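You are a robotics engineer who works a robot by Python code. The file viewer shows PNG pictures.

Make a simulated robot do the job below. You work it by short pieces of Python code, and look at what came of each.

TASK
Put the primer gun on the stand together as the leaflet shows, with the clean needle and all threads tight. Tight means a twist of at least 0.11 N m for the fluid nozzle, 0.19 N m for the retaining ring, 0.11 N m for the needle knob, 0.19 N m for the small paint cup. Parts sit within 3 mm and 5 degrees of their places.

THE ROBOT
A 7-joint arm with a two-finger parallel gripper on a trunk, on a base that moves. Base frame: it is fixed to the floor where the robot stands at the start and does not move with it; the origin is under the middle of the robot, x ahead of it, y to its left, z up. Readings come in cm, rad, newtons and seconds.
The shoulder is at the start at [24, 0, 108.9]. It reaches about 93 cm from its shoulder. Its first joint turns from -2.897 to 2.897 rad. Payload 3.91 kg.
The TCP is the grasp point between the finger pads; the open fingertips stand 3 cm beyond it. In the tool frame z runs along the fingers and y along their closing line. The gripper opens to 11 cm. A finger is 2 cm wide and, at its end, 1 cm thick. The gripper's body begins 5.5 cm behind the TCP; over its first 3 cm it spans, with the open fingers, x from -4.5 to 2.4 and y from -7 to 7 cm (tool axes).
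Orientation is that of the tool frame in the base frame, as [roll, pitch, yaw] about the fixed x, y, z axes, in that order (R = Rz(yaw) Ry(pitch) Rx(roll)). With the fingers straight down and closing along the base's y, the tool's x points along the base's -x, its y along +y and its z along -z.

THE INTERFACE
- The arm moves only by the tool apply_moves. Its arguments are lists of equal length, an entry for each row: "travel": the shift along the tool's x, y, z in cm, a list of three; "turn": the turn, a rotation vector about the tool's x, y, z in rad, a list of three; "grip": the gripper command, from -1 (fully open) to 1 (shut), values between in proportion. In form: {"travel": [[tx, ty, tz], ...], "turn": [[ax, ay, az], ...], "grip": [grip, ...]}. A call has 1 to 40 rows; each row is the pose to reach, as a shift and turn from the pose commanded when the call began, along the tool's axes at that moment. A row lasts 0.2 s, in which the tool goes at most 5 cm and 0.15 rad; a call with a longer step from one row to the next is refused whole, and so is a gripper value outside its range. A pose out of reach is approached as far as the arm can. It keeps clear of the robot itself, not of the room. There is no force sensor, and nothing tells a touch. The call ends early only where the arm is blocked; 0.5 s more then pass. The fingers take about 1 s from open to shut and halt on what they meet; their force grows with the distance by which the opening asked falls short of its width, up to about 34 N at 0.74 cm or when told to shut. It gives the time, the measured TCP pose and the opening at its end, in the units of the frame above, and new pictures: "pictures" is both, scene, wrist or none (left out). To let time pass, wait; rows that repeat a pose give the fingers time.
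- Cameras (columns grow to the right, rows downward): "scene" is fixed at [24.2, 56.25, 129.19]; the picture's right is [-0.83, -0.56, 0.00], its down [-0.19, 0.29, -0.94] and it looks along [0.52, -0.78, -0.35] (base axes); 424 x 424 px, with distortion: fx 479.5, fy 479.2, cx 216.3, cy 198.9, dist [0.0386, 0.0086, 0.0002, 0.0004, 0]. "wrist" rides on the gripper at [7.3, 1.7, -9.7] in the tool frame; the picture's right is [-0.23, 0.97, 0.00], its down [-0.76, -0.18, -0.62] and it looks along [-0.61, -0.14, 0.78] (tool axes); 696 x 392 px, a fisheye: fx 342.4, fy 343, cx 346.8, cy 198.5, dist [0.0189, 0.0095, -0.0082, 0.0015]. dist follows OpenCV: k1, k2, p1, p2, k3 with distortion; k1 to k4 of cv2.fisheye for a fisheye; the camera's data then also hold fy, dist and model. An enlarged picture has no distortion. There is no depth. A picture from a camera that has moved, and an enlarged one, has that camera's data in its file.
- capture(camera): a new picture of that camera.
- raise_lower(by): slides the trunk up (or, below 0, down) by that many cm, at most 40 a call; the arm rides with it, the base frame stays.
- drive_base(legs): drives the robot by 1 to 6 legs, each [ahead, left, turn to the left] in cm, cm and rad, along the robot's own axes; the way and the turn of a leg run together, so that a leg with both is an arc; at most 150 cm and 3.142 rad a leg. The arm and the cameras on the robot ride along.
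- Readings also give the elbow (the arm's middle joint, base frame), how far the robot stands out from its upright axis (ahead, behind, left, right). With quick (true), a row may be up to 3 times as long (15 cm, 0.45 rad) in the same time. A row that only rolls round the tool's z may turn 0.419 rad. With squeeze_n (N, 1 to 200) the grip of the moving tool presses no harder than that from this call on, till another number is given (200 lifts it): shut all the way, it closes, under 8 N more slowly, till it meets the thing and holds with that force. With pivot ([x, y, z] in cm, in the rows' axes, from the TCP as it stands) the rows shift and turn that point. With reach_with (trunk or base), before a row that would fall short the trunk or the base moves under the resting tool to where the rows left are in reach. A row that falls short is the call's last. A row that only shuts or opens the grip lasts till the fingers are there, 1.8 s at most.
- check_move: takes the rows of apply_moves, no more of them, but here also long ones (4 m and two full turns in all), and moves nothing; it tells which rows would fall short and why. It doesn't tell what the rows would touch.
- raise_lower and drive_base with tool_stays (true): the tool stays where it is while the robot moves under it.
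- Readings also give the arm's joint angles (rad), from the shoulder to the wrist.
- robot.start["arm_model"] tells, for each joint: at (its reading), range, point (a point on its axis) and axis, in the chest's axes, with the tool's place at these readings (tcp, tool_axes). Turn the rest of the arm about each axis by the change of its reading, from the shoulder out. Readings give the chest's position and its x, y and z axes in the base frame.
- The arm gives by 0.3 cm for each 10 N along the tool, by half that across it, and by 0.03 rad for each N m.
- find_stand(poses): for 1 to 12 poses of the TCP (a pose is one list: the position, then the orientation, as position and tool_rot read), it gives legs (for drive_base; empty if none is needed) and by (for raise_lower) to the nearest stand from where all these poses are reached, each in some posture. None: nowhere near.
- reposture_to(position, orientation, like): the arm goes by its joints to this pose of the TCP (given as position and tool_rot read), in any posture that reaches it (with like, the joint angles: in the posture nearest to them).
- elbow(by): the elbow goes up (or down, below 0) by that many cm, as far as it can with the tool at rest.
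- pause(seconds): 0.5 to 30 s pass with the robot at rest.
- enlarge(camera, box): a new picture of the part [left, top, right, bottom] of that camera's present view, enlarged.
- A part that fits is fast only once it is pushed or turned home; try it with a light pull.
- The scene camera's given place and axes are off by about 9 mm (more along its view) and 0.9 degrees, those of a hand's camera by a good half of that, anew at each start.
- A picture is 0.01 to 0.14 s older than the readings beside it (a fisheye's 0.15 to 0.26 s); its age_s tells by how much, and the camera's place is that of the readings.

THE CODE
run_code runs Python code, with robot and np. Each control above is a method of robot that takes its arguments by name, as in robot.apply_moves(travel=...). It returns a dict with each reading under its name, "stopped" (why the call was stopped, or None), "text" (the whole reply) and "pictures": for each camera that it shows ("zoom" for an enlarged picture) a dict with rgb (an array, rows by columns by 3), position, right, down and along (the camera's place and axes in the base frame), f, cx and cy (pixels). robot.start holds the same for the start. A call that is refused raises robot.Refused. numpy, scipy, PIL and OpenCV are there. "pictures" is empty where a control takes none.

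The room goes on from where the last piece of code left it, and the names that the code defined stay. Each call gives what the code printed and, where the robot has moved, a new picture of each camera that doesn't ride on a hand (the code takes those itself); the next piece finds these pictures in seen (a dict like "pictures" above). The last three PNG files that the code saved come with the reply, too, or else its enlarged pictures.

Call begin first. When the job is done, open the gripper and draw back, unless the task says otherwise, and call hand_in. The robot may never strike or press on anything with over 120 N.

Request:
begin()

```text
The code runs in /workdir/runs/start0.
time_s: 0.0
position: [47.89, 18.93, 114.64]
tool_rot: [-3.141, -0.001, -3.141]
finger_gap: 10.98
joint angles: [-1.803, 1.822, 0.895, 2.159, 0.949, 1.944, 2.576]
elbow: [18.68, 34.11, 119.8]
trunk travel left (down, up): [-60.4, 7.9]
robot x, y, heading: [0.2, -0.17, -0.002]
stands out: [53.0, 34.0, 41.6, 34.0]
chest position: [14.07, -0.05, 108.86]
chest axes: [[1.0, 0.0, 0.0], [0.0, 1.0, 0.0], [0.0, 0.0, 1.0]]
at 0 s; pictures: scene
```

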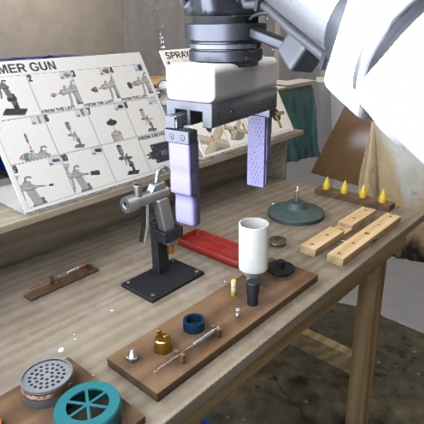

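```python
from PIL import Image
import json
def save(p,name,scale=1):
    im=Image.fromarray(p['rgb'])
    if scale!=1: im=im.resize((int(im.width*scale),int(im.height*scale)),Image.LANCZOS)
    im.save(name)
print({k:v for k,v in robot.start.items() if k not in('pictures',)})
r=robot.capture(camera='wrist'); print(r['text'])
print({k:v for k,v in r['pictures']['wrist'].items() if k!='rgb'})
save(r['pictures']['wrist'],'w.png',1.5)
r=robot.enlarge(camera='scene',box=[0,40,180,220]); save(r['pictures']['zoom'],'z1.png'); print(r['pictures']['zoom']['rgb'].shape)
print({k:v for k,v in r['pictures']['zoom'].items() if k!='rgb'})
r=robot.enlarge(camera='scene',box=[100,200,320,420]); save(r['pictures']['zoom'],'z2.png')
```

```text
{'stopped': None, 'text': 'time_s: 0.0\nposition: [47.89, 18.93, 114.64]\ntool_rot: [-3.141, -0.001, -3.141]\nfinger_gap: 10.98\njoint angles: [-1.803, 1.822, 0.895, 2.159, 0.949, 1.944, 2.576]\nelbow: [18.68, 34.11, 119.8]\ntrunk travel left (down, up): [-60.4, 7.9]\nrobot x, y, heading: [0.2, -0.17, -0.002]\nstands out: [53.0, 34.0, 41.6, 34.0]\nchest position: [14.07, -0.05, 108.86]\nchest axes: [[1.0, 0.0, 0.0], [0.0, 1.0, 0.0], [0.0, 0.0, 1.0]]', 'time_s': 0.0, 'position': [47.89, 18.93, 114.64], 'tool_rot': [-3.141, -0.001, -3.141], 'finger_gap': 10.98, 'joint angles': [-1.803, 1.822, 0.895, 2.159, 0.949, 1.944, 2.576], 'elbow': [18.68, 34.11, 119.8], 'trunk travel left (down, up)': [-60.4, 7.9], 'robot x, y, heading': [0.2, -0.17, -0.002], 'stands out': [53.0, 34.0, 41.6, 34.0], 'chest position': [14.07, -0.05, 108.86], 'chest axes': [[1.0, 0.0, 0.0], [0.0, 1.0, 0.0], [0.0, 0.0, 1.0]], 'arm_model': {'at': [-1.80293, 1.8223, 0.89605, 2.15845, 0.94859, 1.94447, 2.57646], 'range': [[-2.86234, 2.86234], [-1.15192, 2.16421], [-2.56563, 2.56563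], [0.03491, 2.56563], [-2.86234, 2.86234], [-2.00713, 2.00713], [-3.00197, 3.00197]], 'point': [[10.0, 0.0, 10.0], [10.0, 0.0, 0.0], [7.59, 10.18, 2.69], [4.79, 34.03, 11.09], [14.74, 31.11, 17.22], [33.98, 18.89, 26.17], [33.98, 18.89, 19.17]], 'axis': [[0.0, 0.0, -1.0], [0.9732, 0.23, 0.0], [-0.2228, 0.9426, 0.2489], [0.5632, 0.3328, -0.7563], [0.7857, -0.499, 0.3655], [0.5361, 0.8442, 0.0001], [0.0005, -0.0002, -1.0]], 'slides': [False, False, False, False, False, False, False], 'tcp': [33.99, 18.89, 5.67], 'tool_axes': [[-1.0, 0.0006, -0.0005], [0.0006, 1.0, -0.0002], [0.0005, -0.0002, -1.0]]}}
taken
{'position': array([ 40.78,  20.66, 124.22]), 'right': array([2.276e-01, 9.737e-01, 7.000e-04]), 'down': array([ 0.7601, -0.1782,  0.625 ]), 'along': array([ 0.6087, -0.1417, -0.7806]), 'f': 342.4, 'cx': 346.8, 'cy': 198.5, 'fy': 343.0, 'dist': array([ 0.0189,  0.0095, -0.0082,  0.0015]), 'model': 'fisheye', 'age_s': 0.238}
(424, 424, 3)
{'position': array([ 24.2 ,  56.25, 129.19]), 'right': array([-0.8316, -0.5553,  0.    ]), 'down': array([-0.1925,  0.2883, -0.938 ]), 'along': array([ 0.5209, -0.78  , -0.3467]), 'f': 1133.2, 'cx': 508.4, 'cy': 374.0, 'age_s': 0.08}
at 0 s; pictures: w.png, z1.png, z2.png
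```

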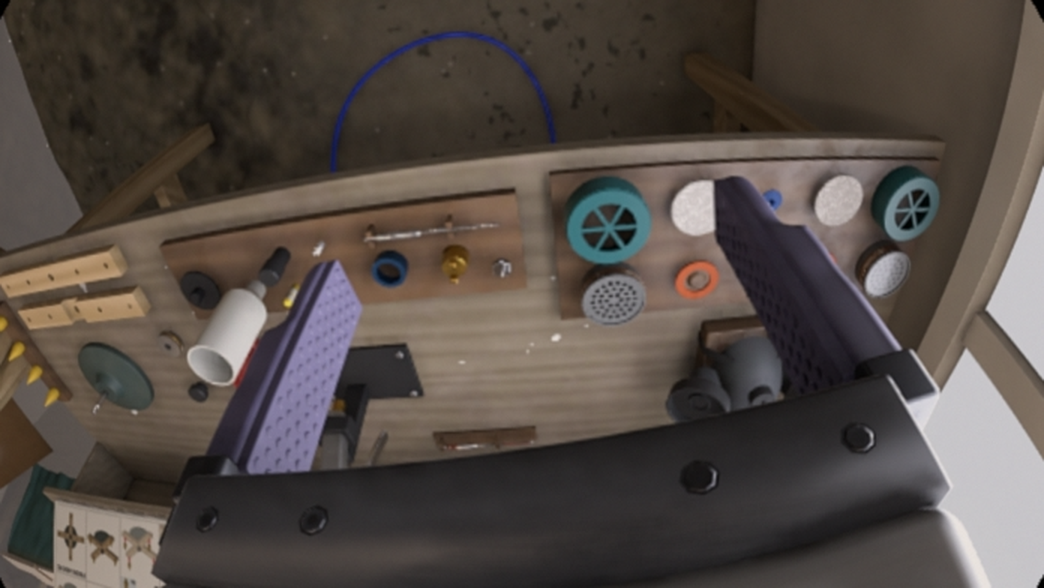

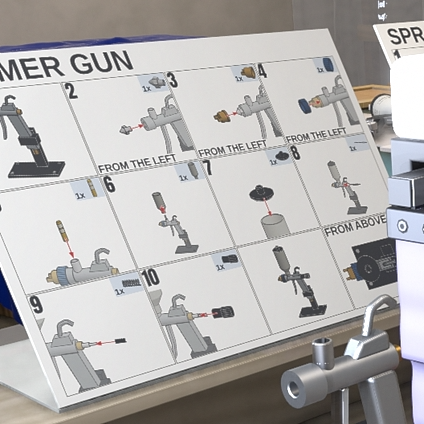

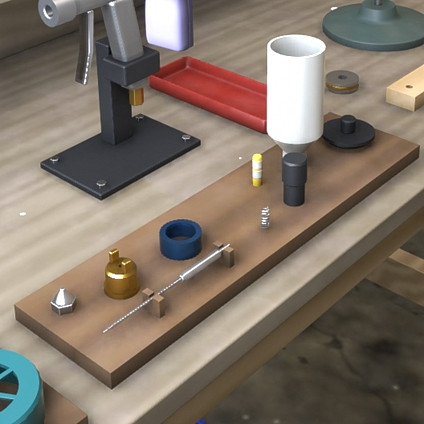

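```python
def zoom(cam,box,name=None,scale=2):
    r=robot.enlarge(camera=cam,box=[int(b) for b in box]); p=r['pictures']['zoom']
    if name: save(p,name,scale)
    return p
zoom('scene',[0,55,80,135],'z1.png')
zoom('scene',[70,55,160,145],'z2.png')
zoom('scene',[0,110,100,210],'z3.png')
```

```text
at 0 s; pictures: z1.png, z2.png, z3.png
```

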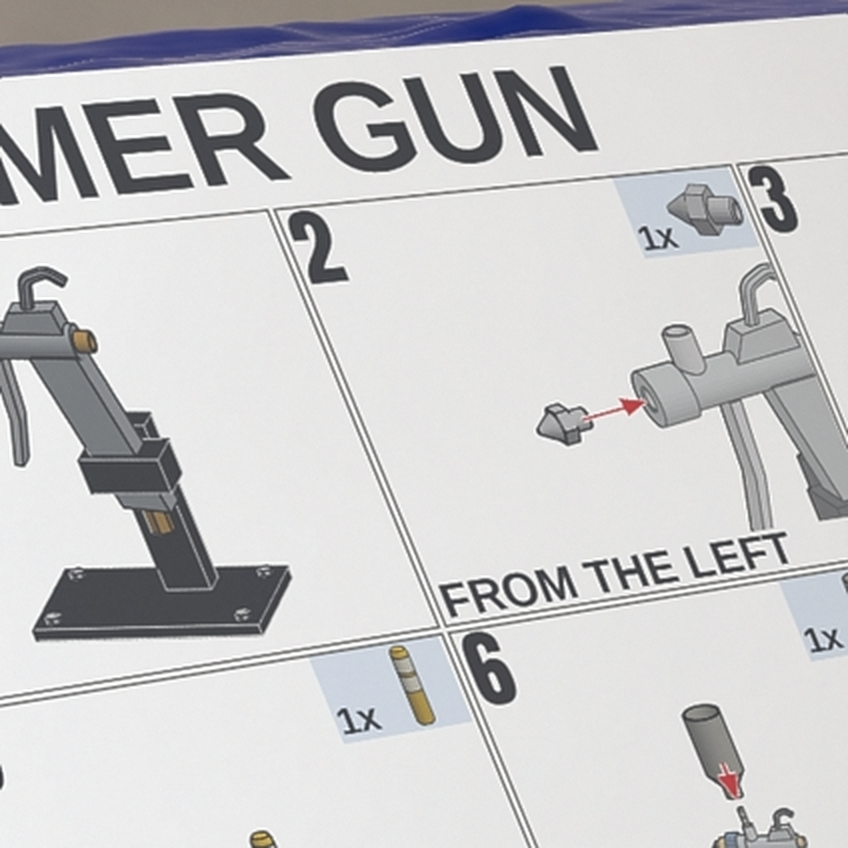

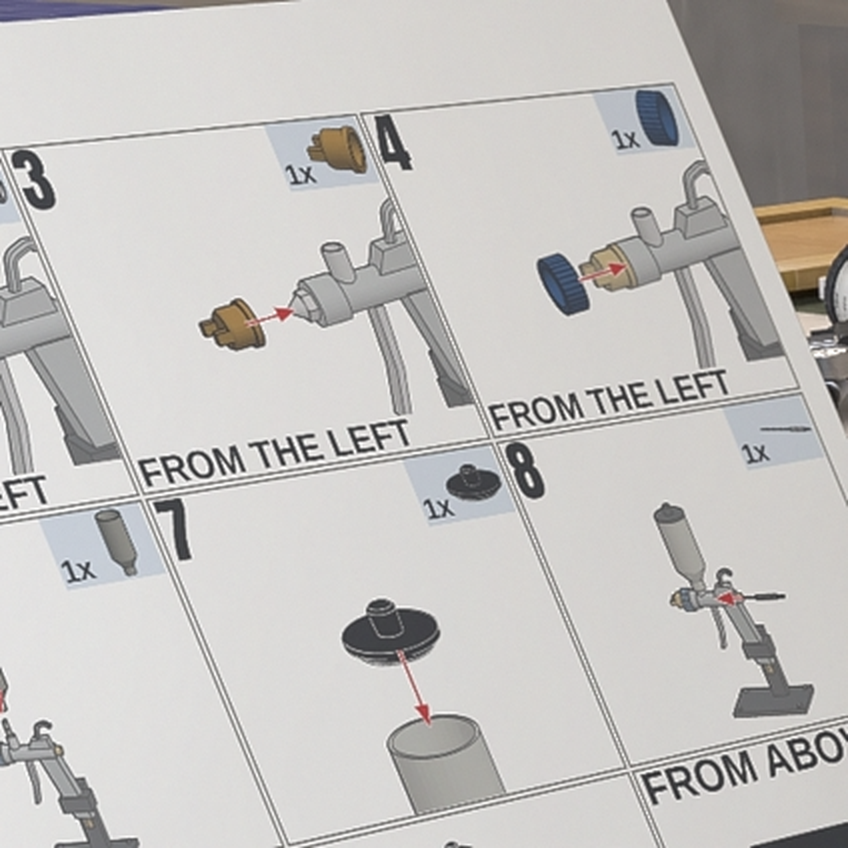

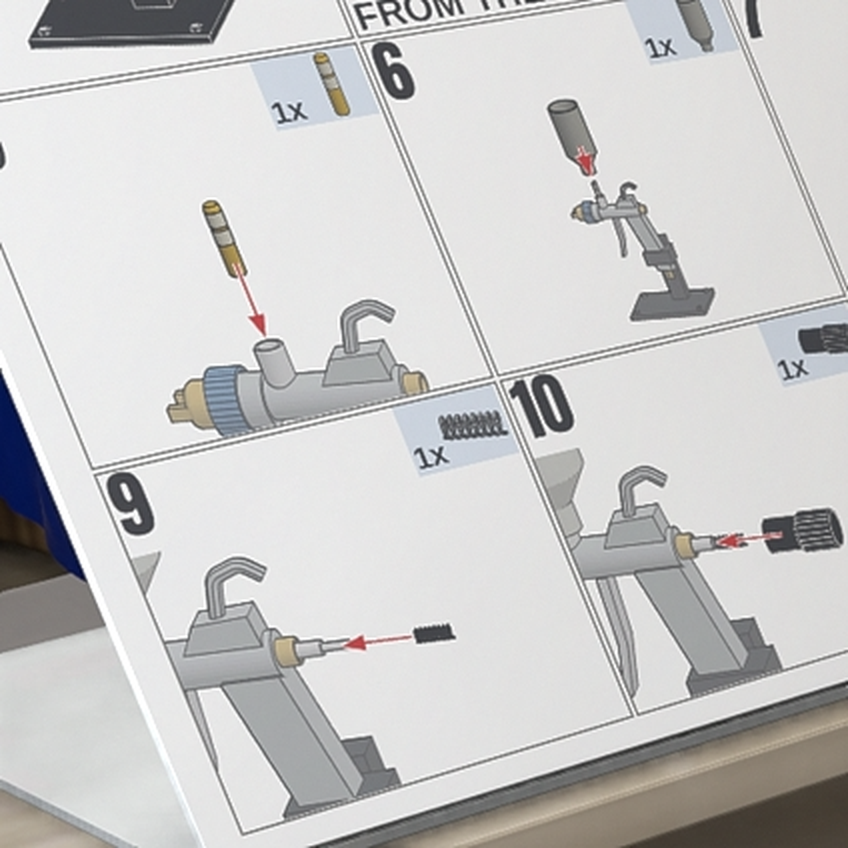

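```python
zoom('scene',[85,100,175,190],'z1.png')
zoom('scene',[105,160,215,270],'z2.png')
zoom('scene',[10,230,110,330],'z3.png')
```

```text
at 0 s; pictures: z1.png, z2.png, z3.png
```

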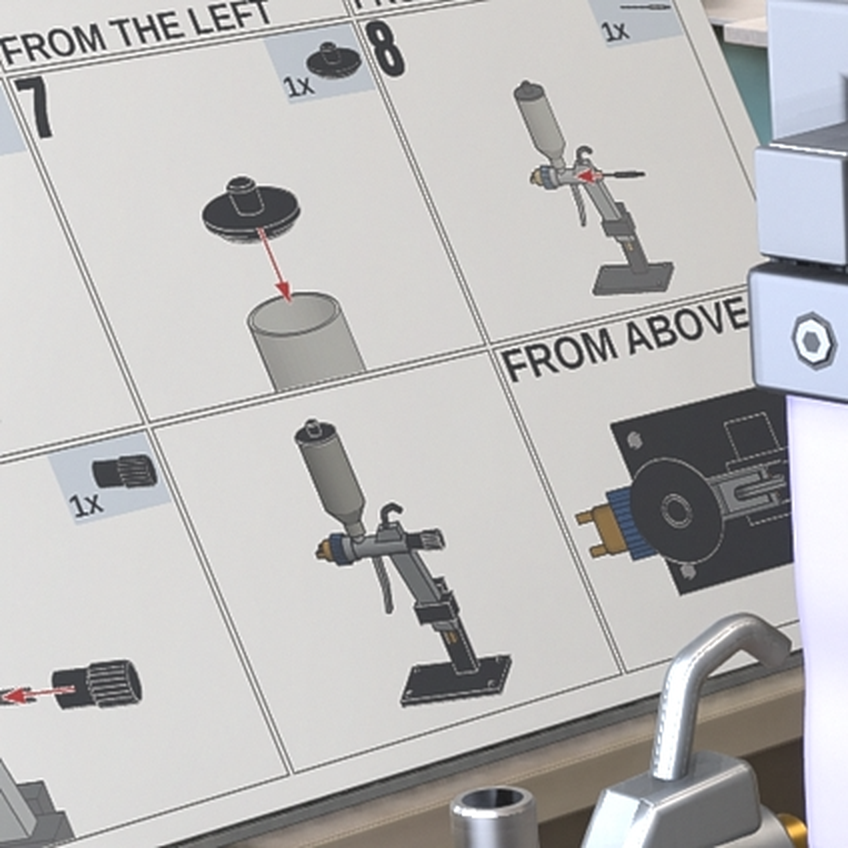

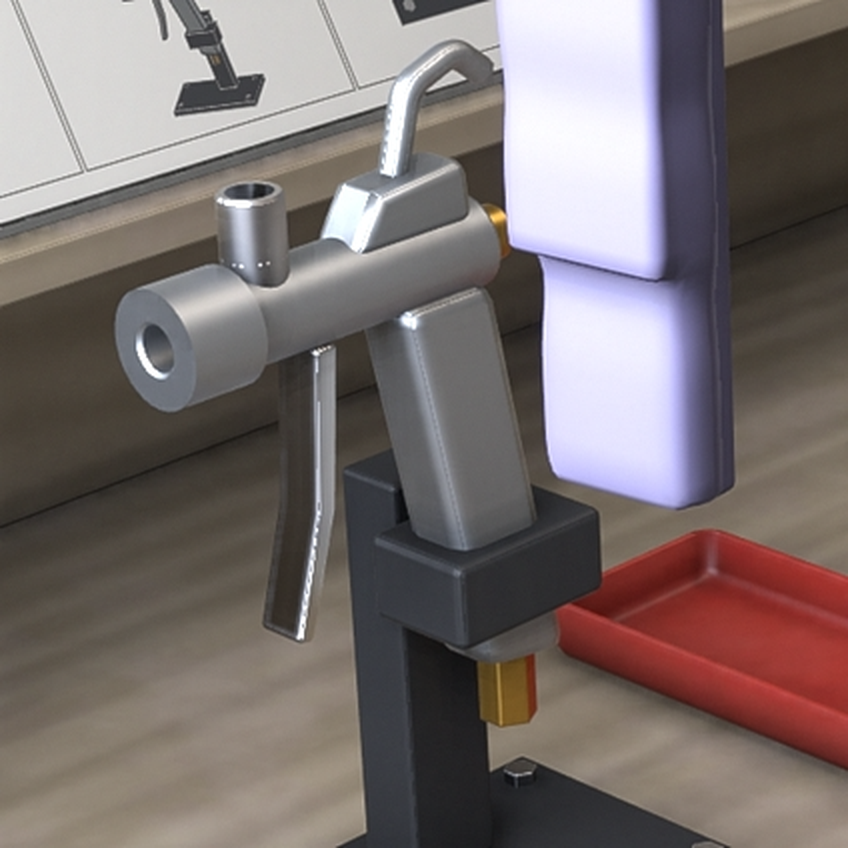

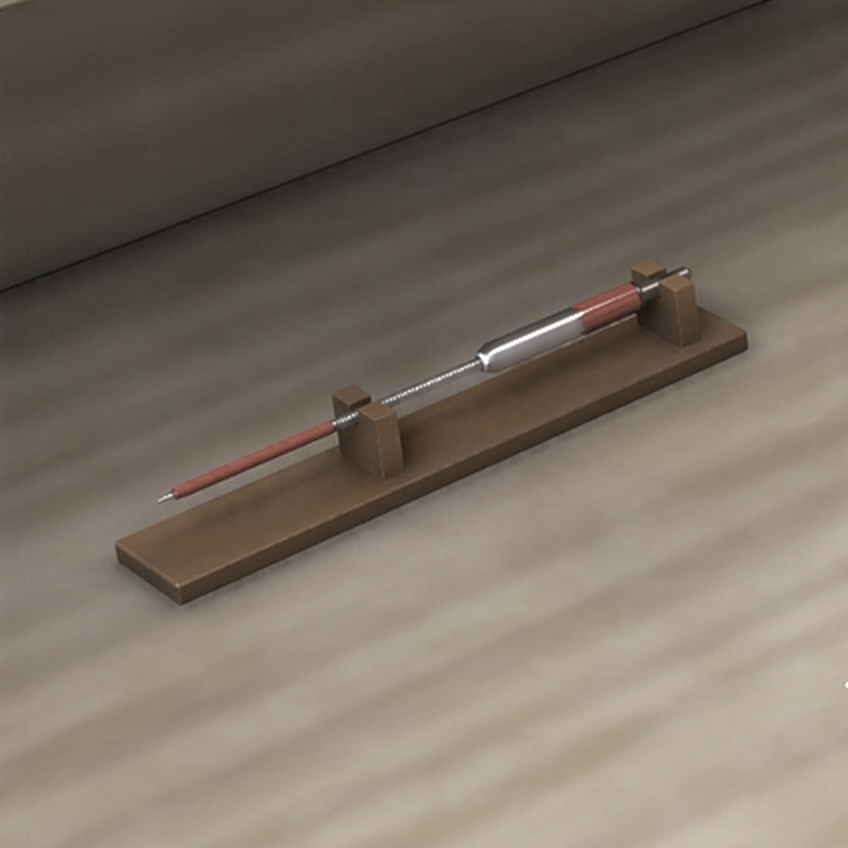

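```python
zoom('scene',[115,310,195,390],'z1.png')
zoom('scene',[165,280,245,360],'z2.png')
zoom('scene',[215,212,315,322],'z3.png')
```

```text
at 0 s; pictures: z1.png, z2.png, z3.png
```

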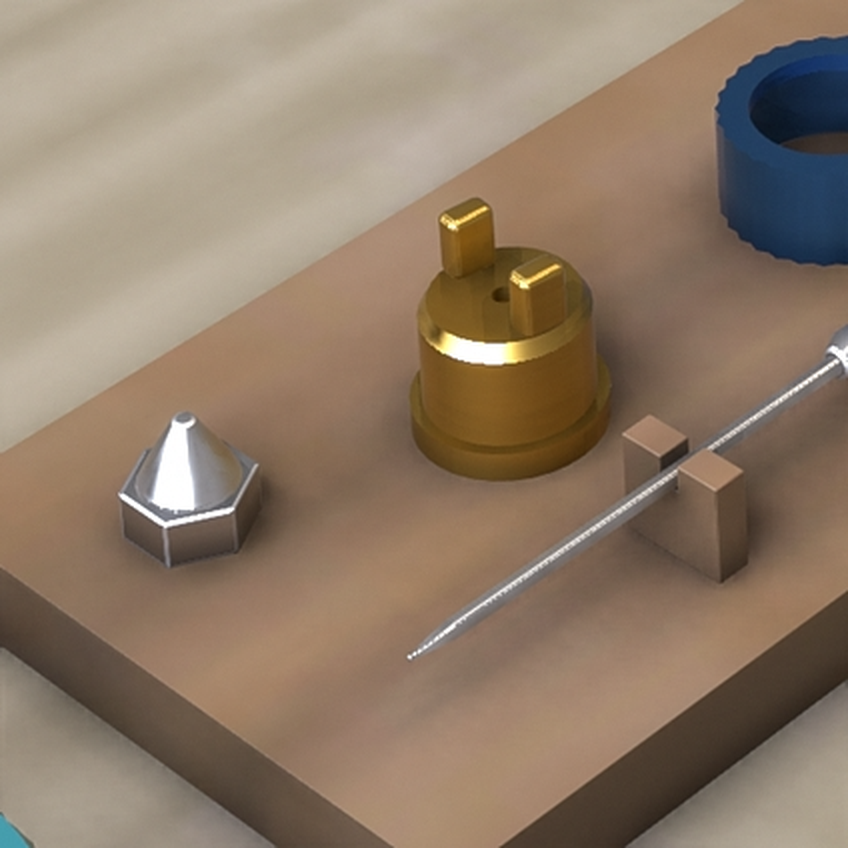

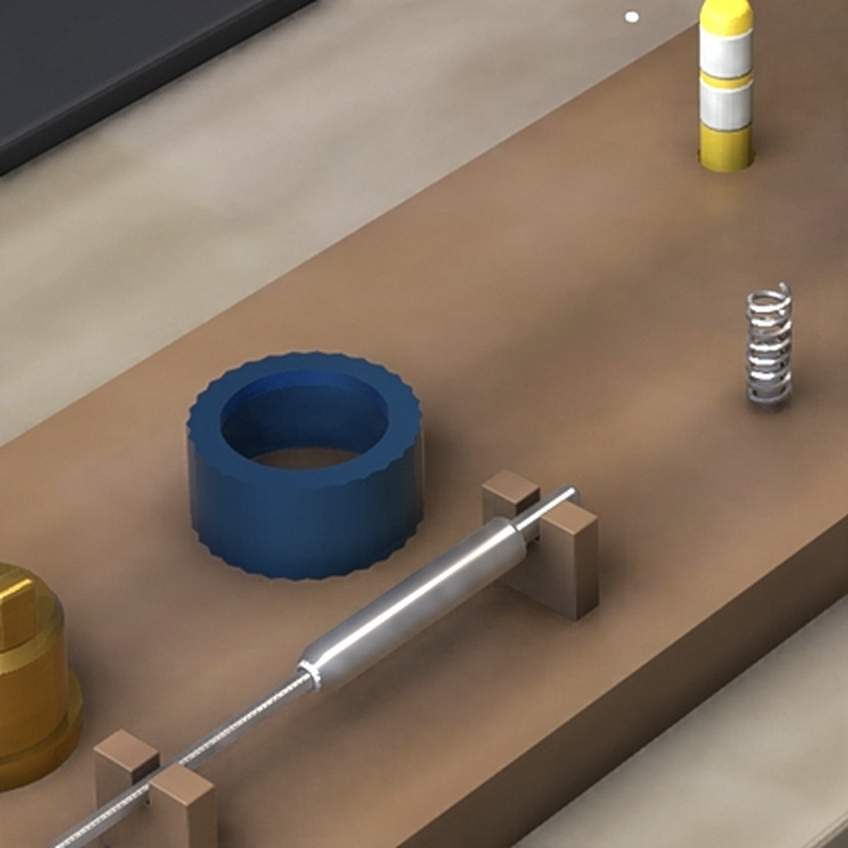

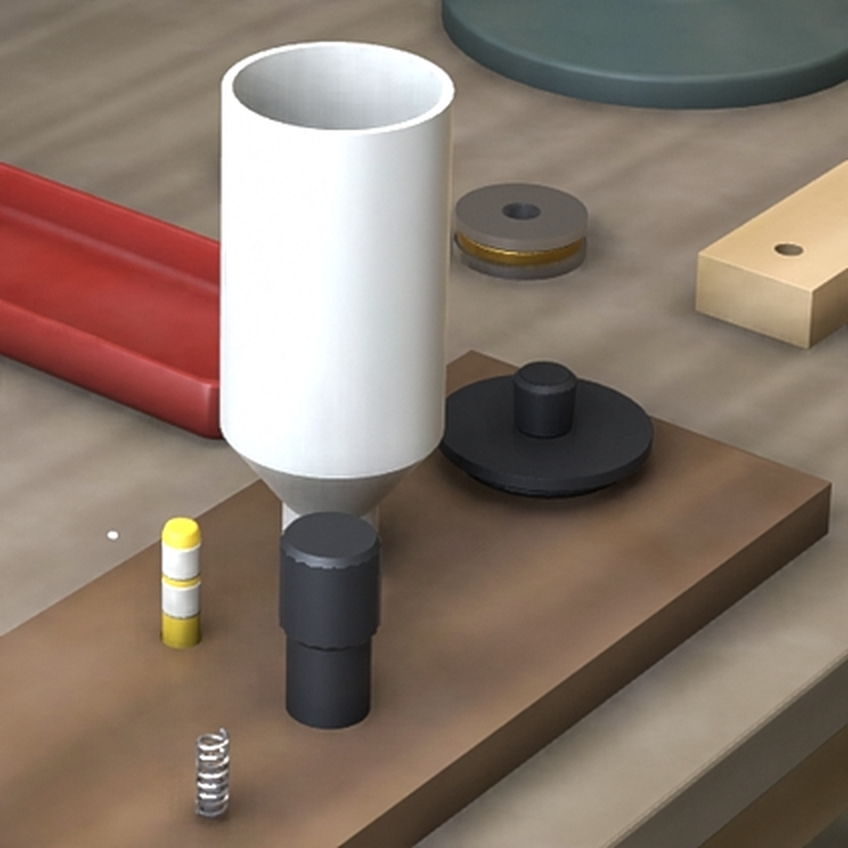

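```python
import time, cv2
from scipy.spatial.transform import Rotation as Rot
from scipy.optimize import least_squares
np.set_printoptions(precision=3,suppress=True,linewidth=150)
def Rm(rpy): return Rot.from_euler('xyz',rpy).as_matrix()
def rpy(R): return Rot.from_matrix(R).as_euler('xyz')
def camR(p): return np.array([p['right'],p['down'],p['along']]).T
def ray(p,u,v):
    x=(u-p['cx'])/p['f']; y=(v-p['cy'])/p.get('fy',p['f'])
    if 'dist' in p:
        K=np.array([[p['f'],0,p['cx']],[0,p.get('fy',p['f']),p['cy']],[0,0,1]])
        pt=np.array([[[u,v]]],float)
        if p.get('model')=='fisheye':
            x,y=cv2.fisheye.undistortPoints(pt,K,np.array(p['dist'],float))[0,0]
        else:
            x,y=cv2.undistortPoints(pt,K,np.array(p['dist'],float))[0,0]
    d=camR(p)@np.array([x,y,1.]); return np.array(p['position'],float),d/np.linalg.norm(d)
def tri(rays):
    A=np.zeros((3,3));b=np.zeros(3)
    for o,d in rays:
        M=np.eye(3)-np.outer(d,d);A+=M;b+=M@o
    X=np.linalg.solve(A,b)
    return X,[float(np.linalg.norm((np.eye(3)-np.outer(d,d))@(X-o))) for o,d in rays]
S0=robot.capture(camera='scene')['pictures']['scene']
W0=robot.capture(camera='wrist')['pictures']['wrist']
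print({k:v for k,v in S0.items() if k!='rgb'})
pts={'nozzle':((132.5,349),(500/1.5,263/1.5)),'cap':((162,338),(455/1.5,261/1.5)),'ring':((194,319),(390/1.5,269/1.5)),'cup':((254,223),(211/1.5,365/1.5)),'lid':((279,260),(196/1.5,289/1.5)),'needletip':((153.5,372),(498/1.5,226/1.5)),'knob':((252,282),(272/1.5,272/1.5))}
for k,(a,b) in pts.items(): print(k,tri([ray(S0,*a),ray(W0,*b)]))
p=zoom('wrist',[100,110,360,260],'z1.png',1.5); print({k:v for k,v in p.items() if k!='rgb'},p['rgb'].shape)
```

```text
{'position': array([ 24.2 ,  56.25, 129.19]), 'right': array([-0.832, -0.555,  0.   ]), 'down': array([-0.193,  0.288, -0.938]), 'along': array([ 0.521, -0.78 , -0.347]), 'f': 479.5, 'cx': 216.3, 'cy': 198.9, 'fy': 479.2, 'dist': array([0.039, 0.009, 0.   , 0.   , 0.   ]), 'model': 'radial', 'age_s': 0.08}
nozzle (array([69.323, 11.95 , 81.489]), [0.06344528986464926, 0.0634452898646528])
cap (array([67.429,  7.594, 81.803]), [0.28609119154316104, 0.28609119154316487])
ring (array([66.416,  0.716, 81.938]), [0.5301791973011275, 0.5301791973011254])
cup (array([ 64.462, -15.442,  94.417]), [0.7111207196798729, 0.7111207196798939])
lid (array([ 61.65 , -21.372,  84.771]), [0.49823779723598977, 0.4982377972359988])
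needletip (array([65.496, 12.361, 79.575]), [0.5334138588722751, 0.5334138588722742])
knob (array([61.413, -9.87 , 85.54 ]), [0.6495442219055477, 0.6495442219055525])
{'position': array([ 40.78,  20.66, 124.22]), 'right': array([0.228, 0.974, 0.001]), 'down': array([ 0.76 , -0.178,  0.625]), 'along': array([ 0.609, -0.142, -0.781]), 'f': 750.7, 'cx': 666.4, 'cy': 385.4, 'age_s': 0.238} (696, 696, 3)
at 0 s; pictures: z1.png
```

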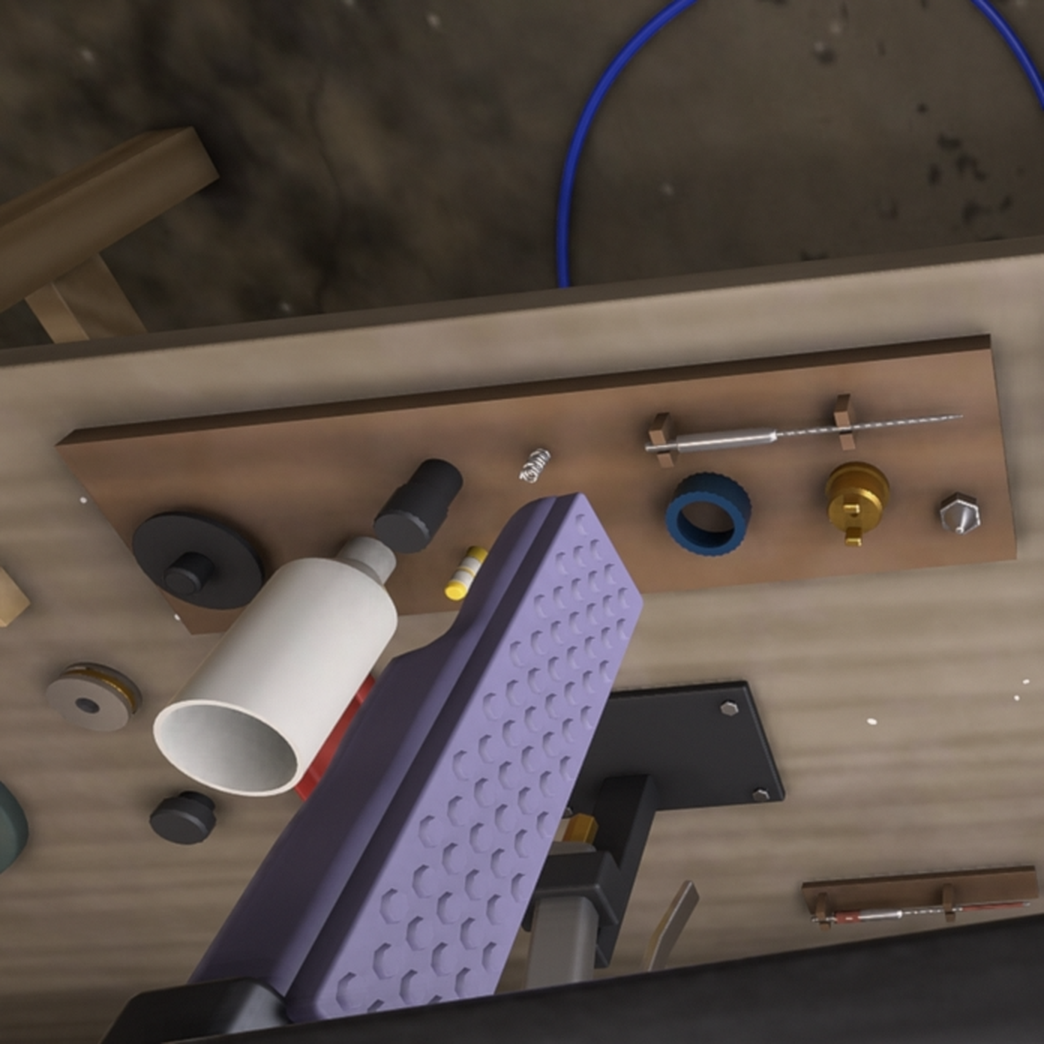

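```python
AM=robot.start['arm_model']
class St: pass
st=St(); st.p=np.array([47.95,18.9,114.6]); st.R=Rm([np.pi,0,np.pi]); st.g=-1; st.last=robot.start
LOG=[]
def upd(r):
    st.last=r
    if 'position' in r:
        LOG.append((st.p.copy(),st.R.copy(),np.array(r['position']),Rm(r['tool_rot']),np.array(r['joint angles'])))
def err(r=None):
    r=r or st.last
    dp=np.array(r['position'])-st.p; dr=Rot.from_matrix(st.R.T@Rm(r['tool_rot'])).as_rotvec()
    return dp,dr
def show(r=None,tag=''):
    r=r or st.last
    dp,dr=err(r)
    print(tag,'t',r['time_s'],'pos',r['position'],'dp',dp.round(2),'dr(tool)',dr.round(4),'gap',r['finger_gap'],'q',r['joint angles'],'elb',r['elbow'],'STOP:'+str(r['stopped']) if r['stopped'] else '')
def rows_to(p,R,step=4.0,rstep=0.12,nmin=1,p0=None,R0=None):
    p0=st.p if p0 is None else p0; R0=st.R if R0 is None else R0
    t=R0.T@(np.array(p,float)-p0); w=Rot.from_matrix(R0.T@R).as_rotvec()
    n=int(max(nmin,np.ceil(np.linalg.norm(t)/step),np.ceil(np.linalg.norm(w)/rstep)))
    return [(t*(i+1)/n).tolist() for i in range(n)],[(w*(i+1)/n).tolist() for i in range(n)]
def resync():
    st.p=np.array(st.last['position'],float); st.R=Rm(st.last['tool_rot'])
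def goto(p=None,R=None,g=None,step=4.0,rstep=0.12,nmin=1,quiet=False,**kw):
    p=st.p.copy() if p is None else np.array(p,float); R=st.R.copy() if R is None else R
    g=st.g if g is None else g
    while True:
        T,W=rows_to(p,R,step,rstep,nmin)
        done=len(T)<=40; T=T[:40];W=W[:40]
        r=robot.apply_moves(travel=T,turn=W,grip=[g]*len(T),**kw)
        st.p=st.p+st.R@np.array(T[-1]); st.R=st.R@Rot.from_rotvec(W[-1]).as_matrix(); st.g=g
        upd(r)
        if r['stopped']:
            print(r['text']); show(r); resync(); raise RuntimeError('stopped: '+str(r['stopped']))
        if done: break
        nmin=max(1,nmin-40)
    if not quiet: show(r)
    return r
def check(p,R):
    t=st.R.T@(np.array(p,float)-st.p); w=Rot.from_matrix(st.R.T@R).as_rotvec()
    r=robot.check_move(travel=[t.tolist()],turn=[w.tolist()],grip=[st.g]); return r['text']
def Rdown(yaw=0.): return Rot.from_euler('z',yaw).as_matrix()@Rm([np.pi,0,np.pi])
def fk(q,chest=None):
    q=np.array(q); T=np.eye(4); pts=[]
    for i in range(7):
        a=np.array(AM['axis'][i]);a/=np.linalg.norm(a);c=np.array(AM['point'][i])
        pts.append(T[:3,:3]@c+T[:3,3])
        Ri=Rot.from_rotvec(a*(q[i]-AM['at'][i])).as_matrix(); Ti=np.eye(4);Ti[:3,:3]=Ri;Ti[:3,3]=c-Ri@c
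        T=T@Ti
    ch=np.array([14,0,108.9]) if chest is None else np.array(chest)
    return T[:3,:3]@np.array(AM['tcp'])+T[:3,3]+ch, T[:3,:3]@np.array(AM['tool_axes']).T, np.array(pts)+ch
print(fk(robot.start['joint angles']))
print(check([58,0,118],Rdown(0)))
r=goto([58,0,118],Rdown(0)); print(r['text'])
p=robot.capture(camera='wrist')['pictures']['wrist']; save(p,'w.png',1.5)
print(Rm(r['tool_rot']).T@(p['position']-np.array(r['position'])), Rm(r['tool_rot']).T@camR(p))
print(Rm(robot.start['tool_rot']).T@(W0['position']-np.array(robot.start['position'])), Rm(robot.start['tool_rot']).T@camR(W0))
```

```text
(array([ 47.993,  18.877, 114.584]), array([[-1.   ,  0.001,  0.002],
       [ 0.001,  1.   ,  0.   ],
       [-0.002,  0.   , -1.   ]]), array([[ 24.   ,   0.   , 118.9  ],
       [ 24.   ,   0.   , 108.9  ],
       [ 21.589,  10.181, 111.587],
       [ 18.785,  34.032, 119.983],
       [ 28.728,  31.104, 126.12 ],
       [ 47.952,  18.87 , 135.084],
       [ 47.963,  18.872, 128.084]]))
every row is in reach
 t 1.7 pos [57.75, 0.08, 118.03] dp [-0.25  0.08  0.03] dr(tool) [-0.001  0.002 -0.001] gap 10.98 q [-1.218, 2.073, 0.997, 1.991, 0.86, 1.813, 2.126] elb [37.44, 27.68, 127.7] 
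time_s: 1.7
position: [57.75, 0.08, 118.03]
tool_rot: [3.141, -0.002, -3.141]
finger_gap: 10.98
joint angles: [-1.218, 2.073, 0.997, 1.991, 0.86, 1.813, 2.126]
elbow: [37.44, 27.68, 127.7]
joints allow a turn about the tool's z of: [1.047, 0.0]
trunk travel left (down, up): [-60.4, 7.9]
robot x, y, heading: [0.2, -0.17, -0.002]
stands out: [62.8, 34.0, 35.0, 34.0]
chest position: [13.99, 0.02, 108.76]
chest axes: [[1.0, 0.0001, 0.0], [-0.0001, 1.0, -0.0002], [0.0, 0.0002, 1.0]]
[ 7.278  1.53  -9.685] [[-0.228 -0.761 -0.607]
 [ 0.974 -0.179 -0.142]
 [-0.    -0.624  0.782]]
[ 7.119  1.729 -9.574] [[-0.228 -0.759 -0.609]
 [ 0.974 -0.179 -0.142]
 [-0.002 -0.626  0.78 ]]
at 2 s; pictures: scene, w.png
```

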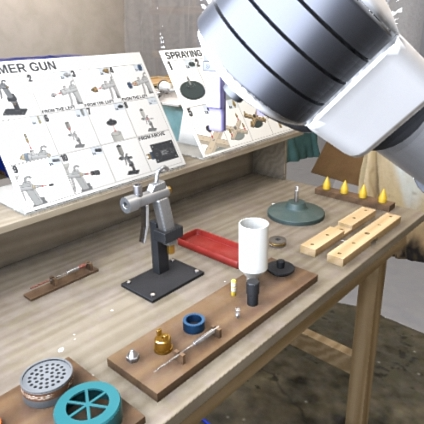

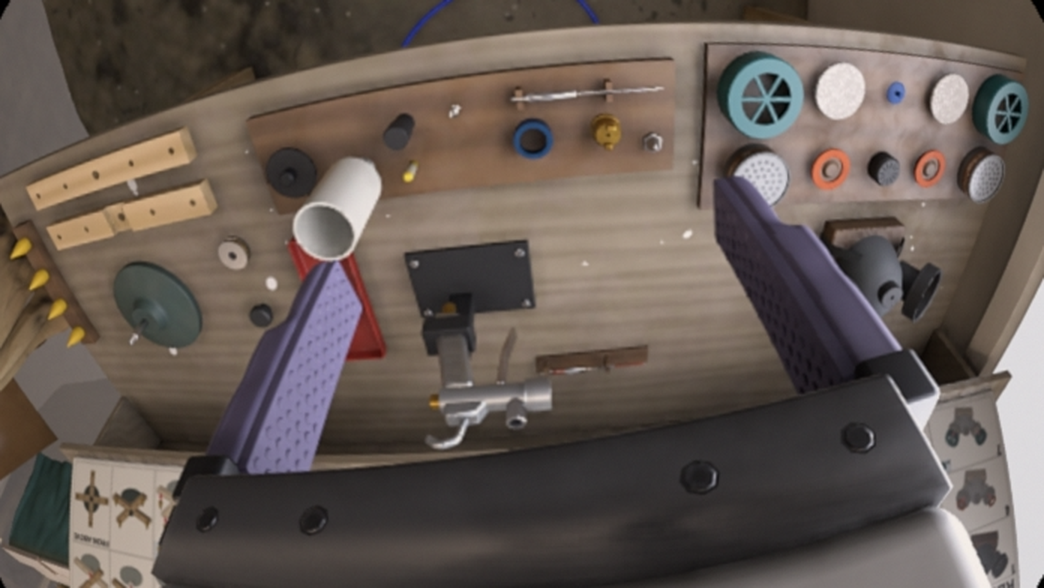

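```python
zoom('scene',[110,115,185,190],'z1.png')
zoom('scene',[112,160,192,240],'z2.png')
zoom('wrist',[270,215,385,310],'z3.png',1.5)
SREF={}
for nm,b in {'gun':[112,160,184,232],'gun2':[120,230,210,320],'b1':[105,320,185,400],'b2':[165,280,245,360],'b3':[225,212,325,312],'leaf1':[0,50,110,160],'leaf2':[70,50,190,170],'leaf3':[0,110,110,220],'wide':[0,40,384,424]}.items():
    SREF[nm]=zoom('scene',b)
```

```text
at 2 s; pictures: z1.png, z2.png, z3.png
```

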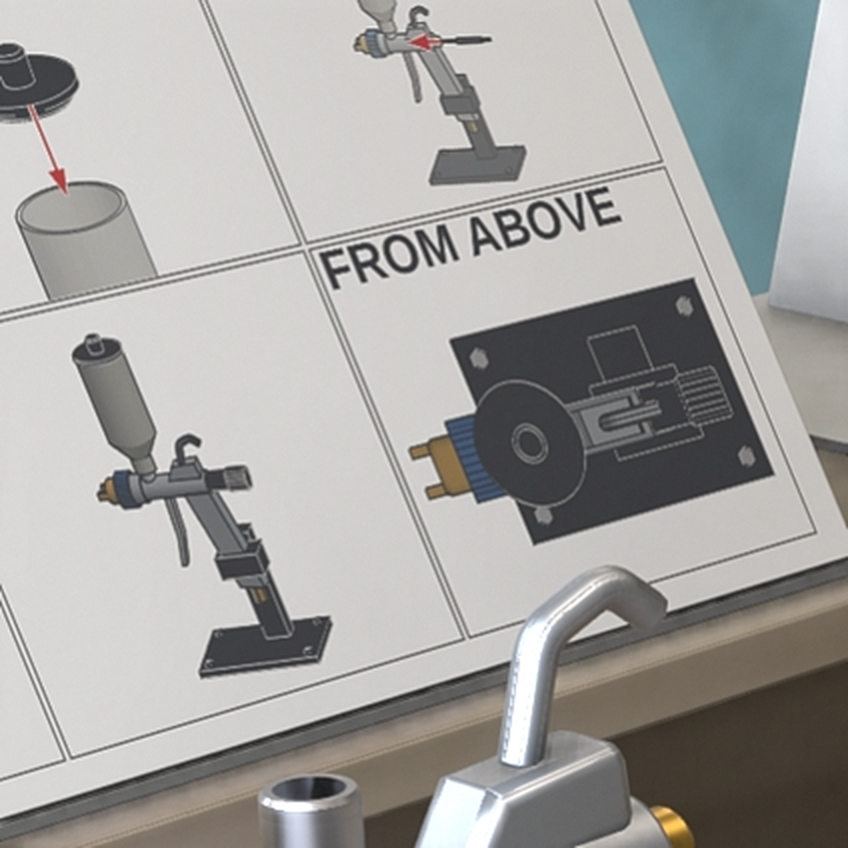

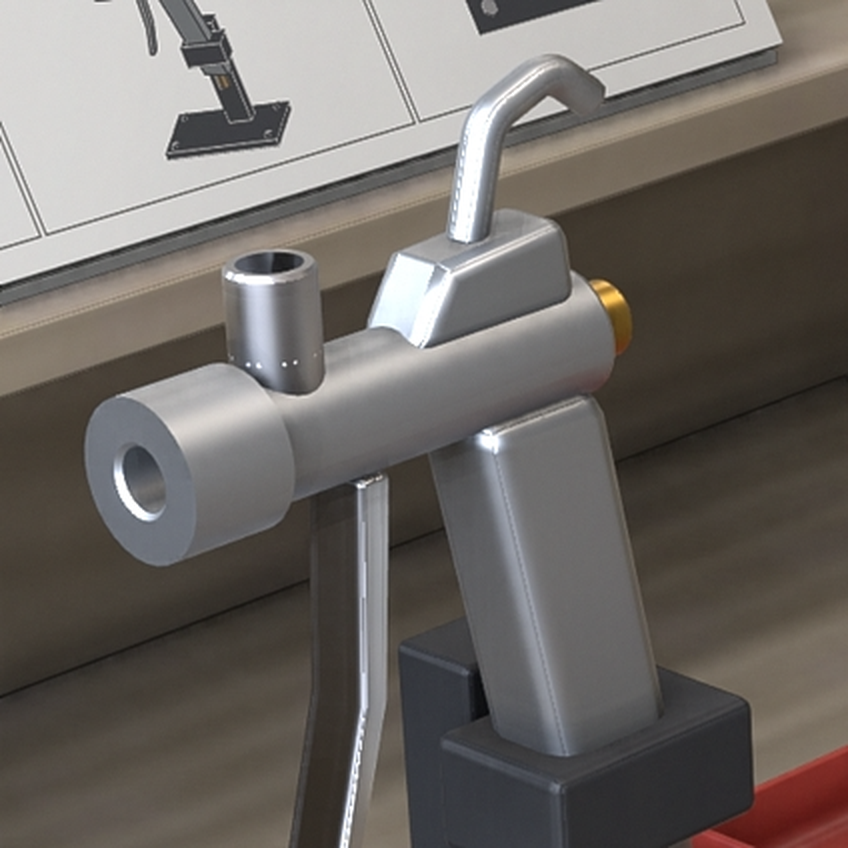

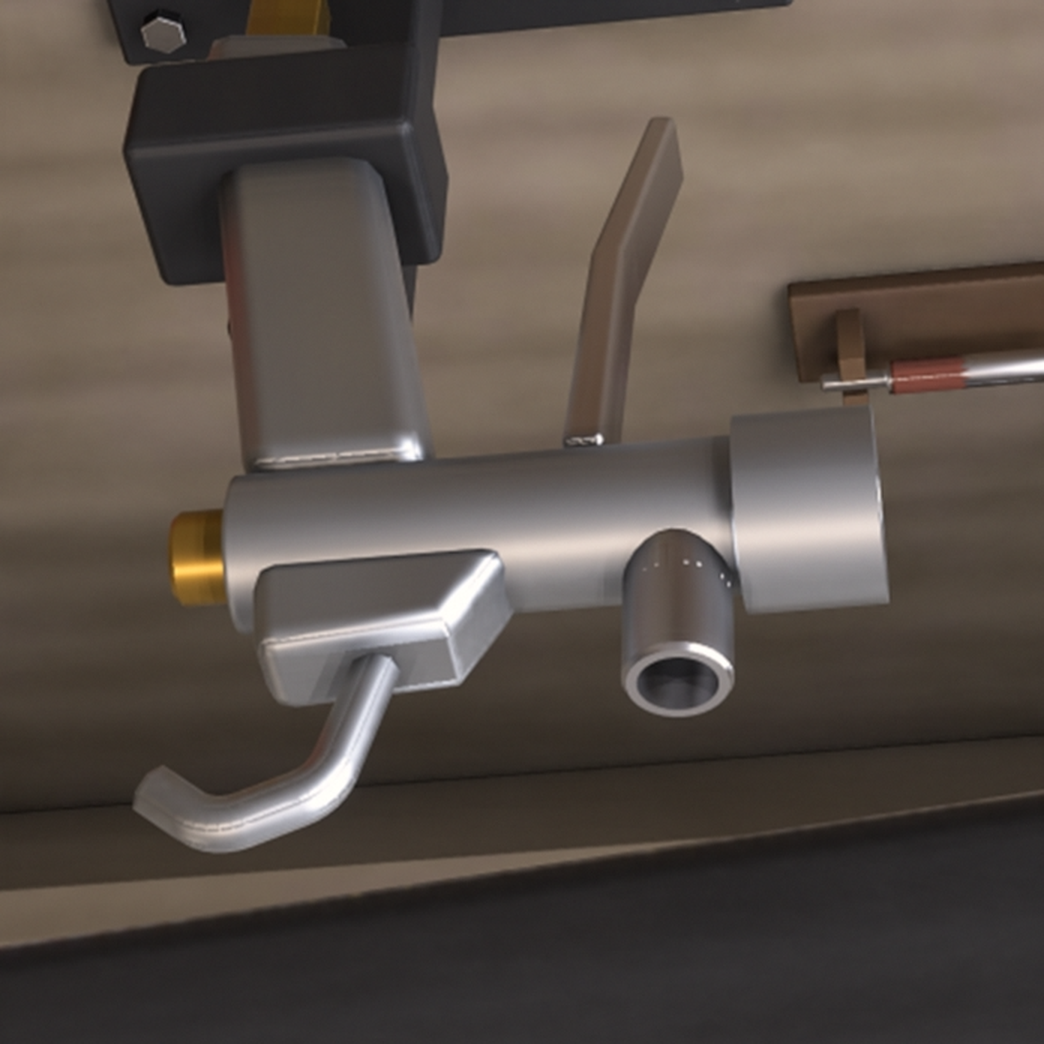

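```python
Z=zoom('wrist',[270,215,385,310]); ZS=zoom('scene',[112,160,192,240])
for k,(a,b) in {'inlet':((271,264),(678,682)),'front':((140,481),(880,505)),'hooktip':((597,105),(148,790)),'clamp corner':((565,790),(410,125))}.items():
    print(k,tri([ray(ZS,a[0]/2,a[1]/2),ray(Z,b[0]/1.5,b[1]/1.5)]))
def onz(r,z): o,d=r; return o+d*(z-o[2])/d[2]
W1=robot.capture(camera='wrist')['pictures']['wrist']
for k,(a,b) in {'boltFL':((152,297),(521,250)),'boltBL':((130,284),(526,301)),'boltFR':((195,272),(414,263))}.items():
    print(k,tri([ray(S0,*a),ray(W1,b[0]/1.5,b[1]/1.5)]))
print('rear',onz(ray(Z,172/1.5,557/1.5),99.5), onz(ray(Z,880/1.5,505/1.5),99.5))
print('table edge',[onz(ray(W1,u/1.5,v/1.5),78) for u,v in[(300,80),(500,38),(700,23)]])
print('shelf',tri([ray(S0,2,238),ray(W1,700/1.5,430/1.5)]))
```

```text
inlet (array([ 84.419,  -6.798, 100.507]), [0.30964211983693957, 0.3096421198369324])
front (array([85.057, -3.8  , 97.204]), [0.3374294861350923, 0.33742948613507484])
hooktip (array([ 83.134, -14.29 , 101.881]), [0.4451315773926832, 0.44513157739266074])
clamp corner (array([ 82.32 , -11.312,  89.199]), [0.6317675415178912, 0.6317675415179032])
boltFL (array([81.824, -5.929, 77.537]), [0.5543199360890387, 0.5543199360890406])
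boltBL (array([88.922, -7.004, 77.83 ]), [0.7023945885877273, 0.7023945885877642])
boltFR (array([ 80.581, -18.788,  77.605]), [0.5647655646622508, 0.5647655646622608])
rear [ 81.68  -13.576  99.5  ] [82.913 -3.343 99.5  ]
table edge [array([ 56.5  , -22.695,  78.   ]), array([58.323, -2.162, 78.   ]), array([60.296, 16.964, 78.   ])]
shelf (array([101.586,  11.323,  92.314]), [0.4963209060522617, 0.49632090605227286])
at 2 s; pictures: 033_zoom.png, 034_zoom.png
```

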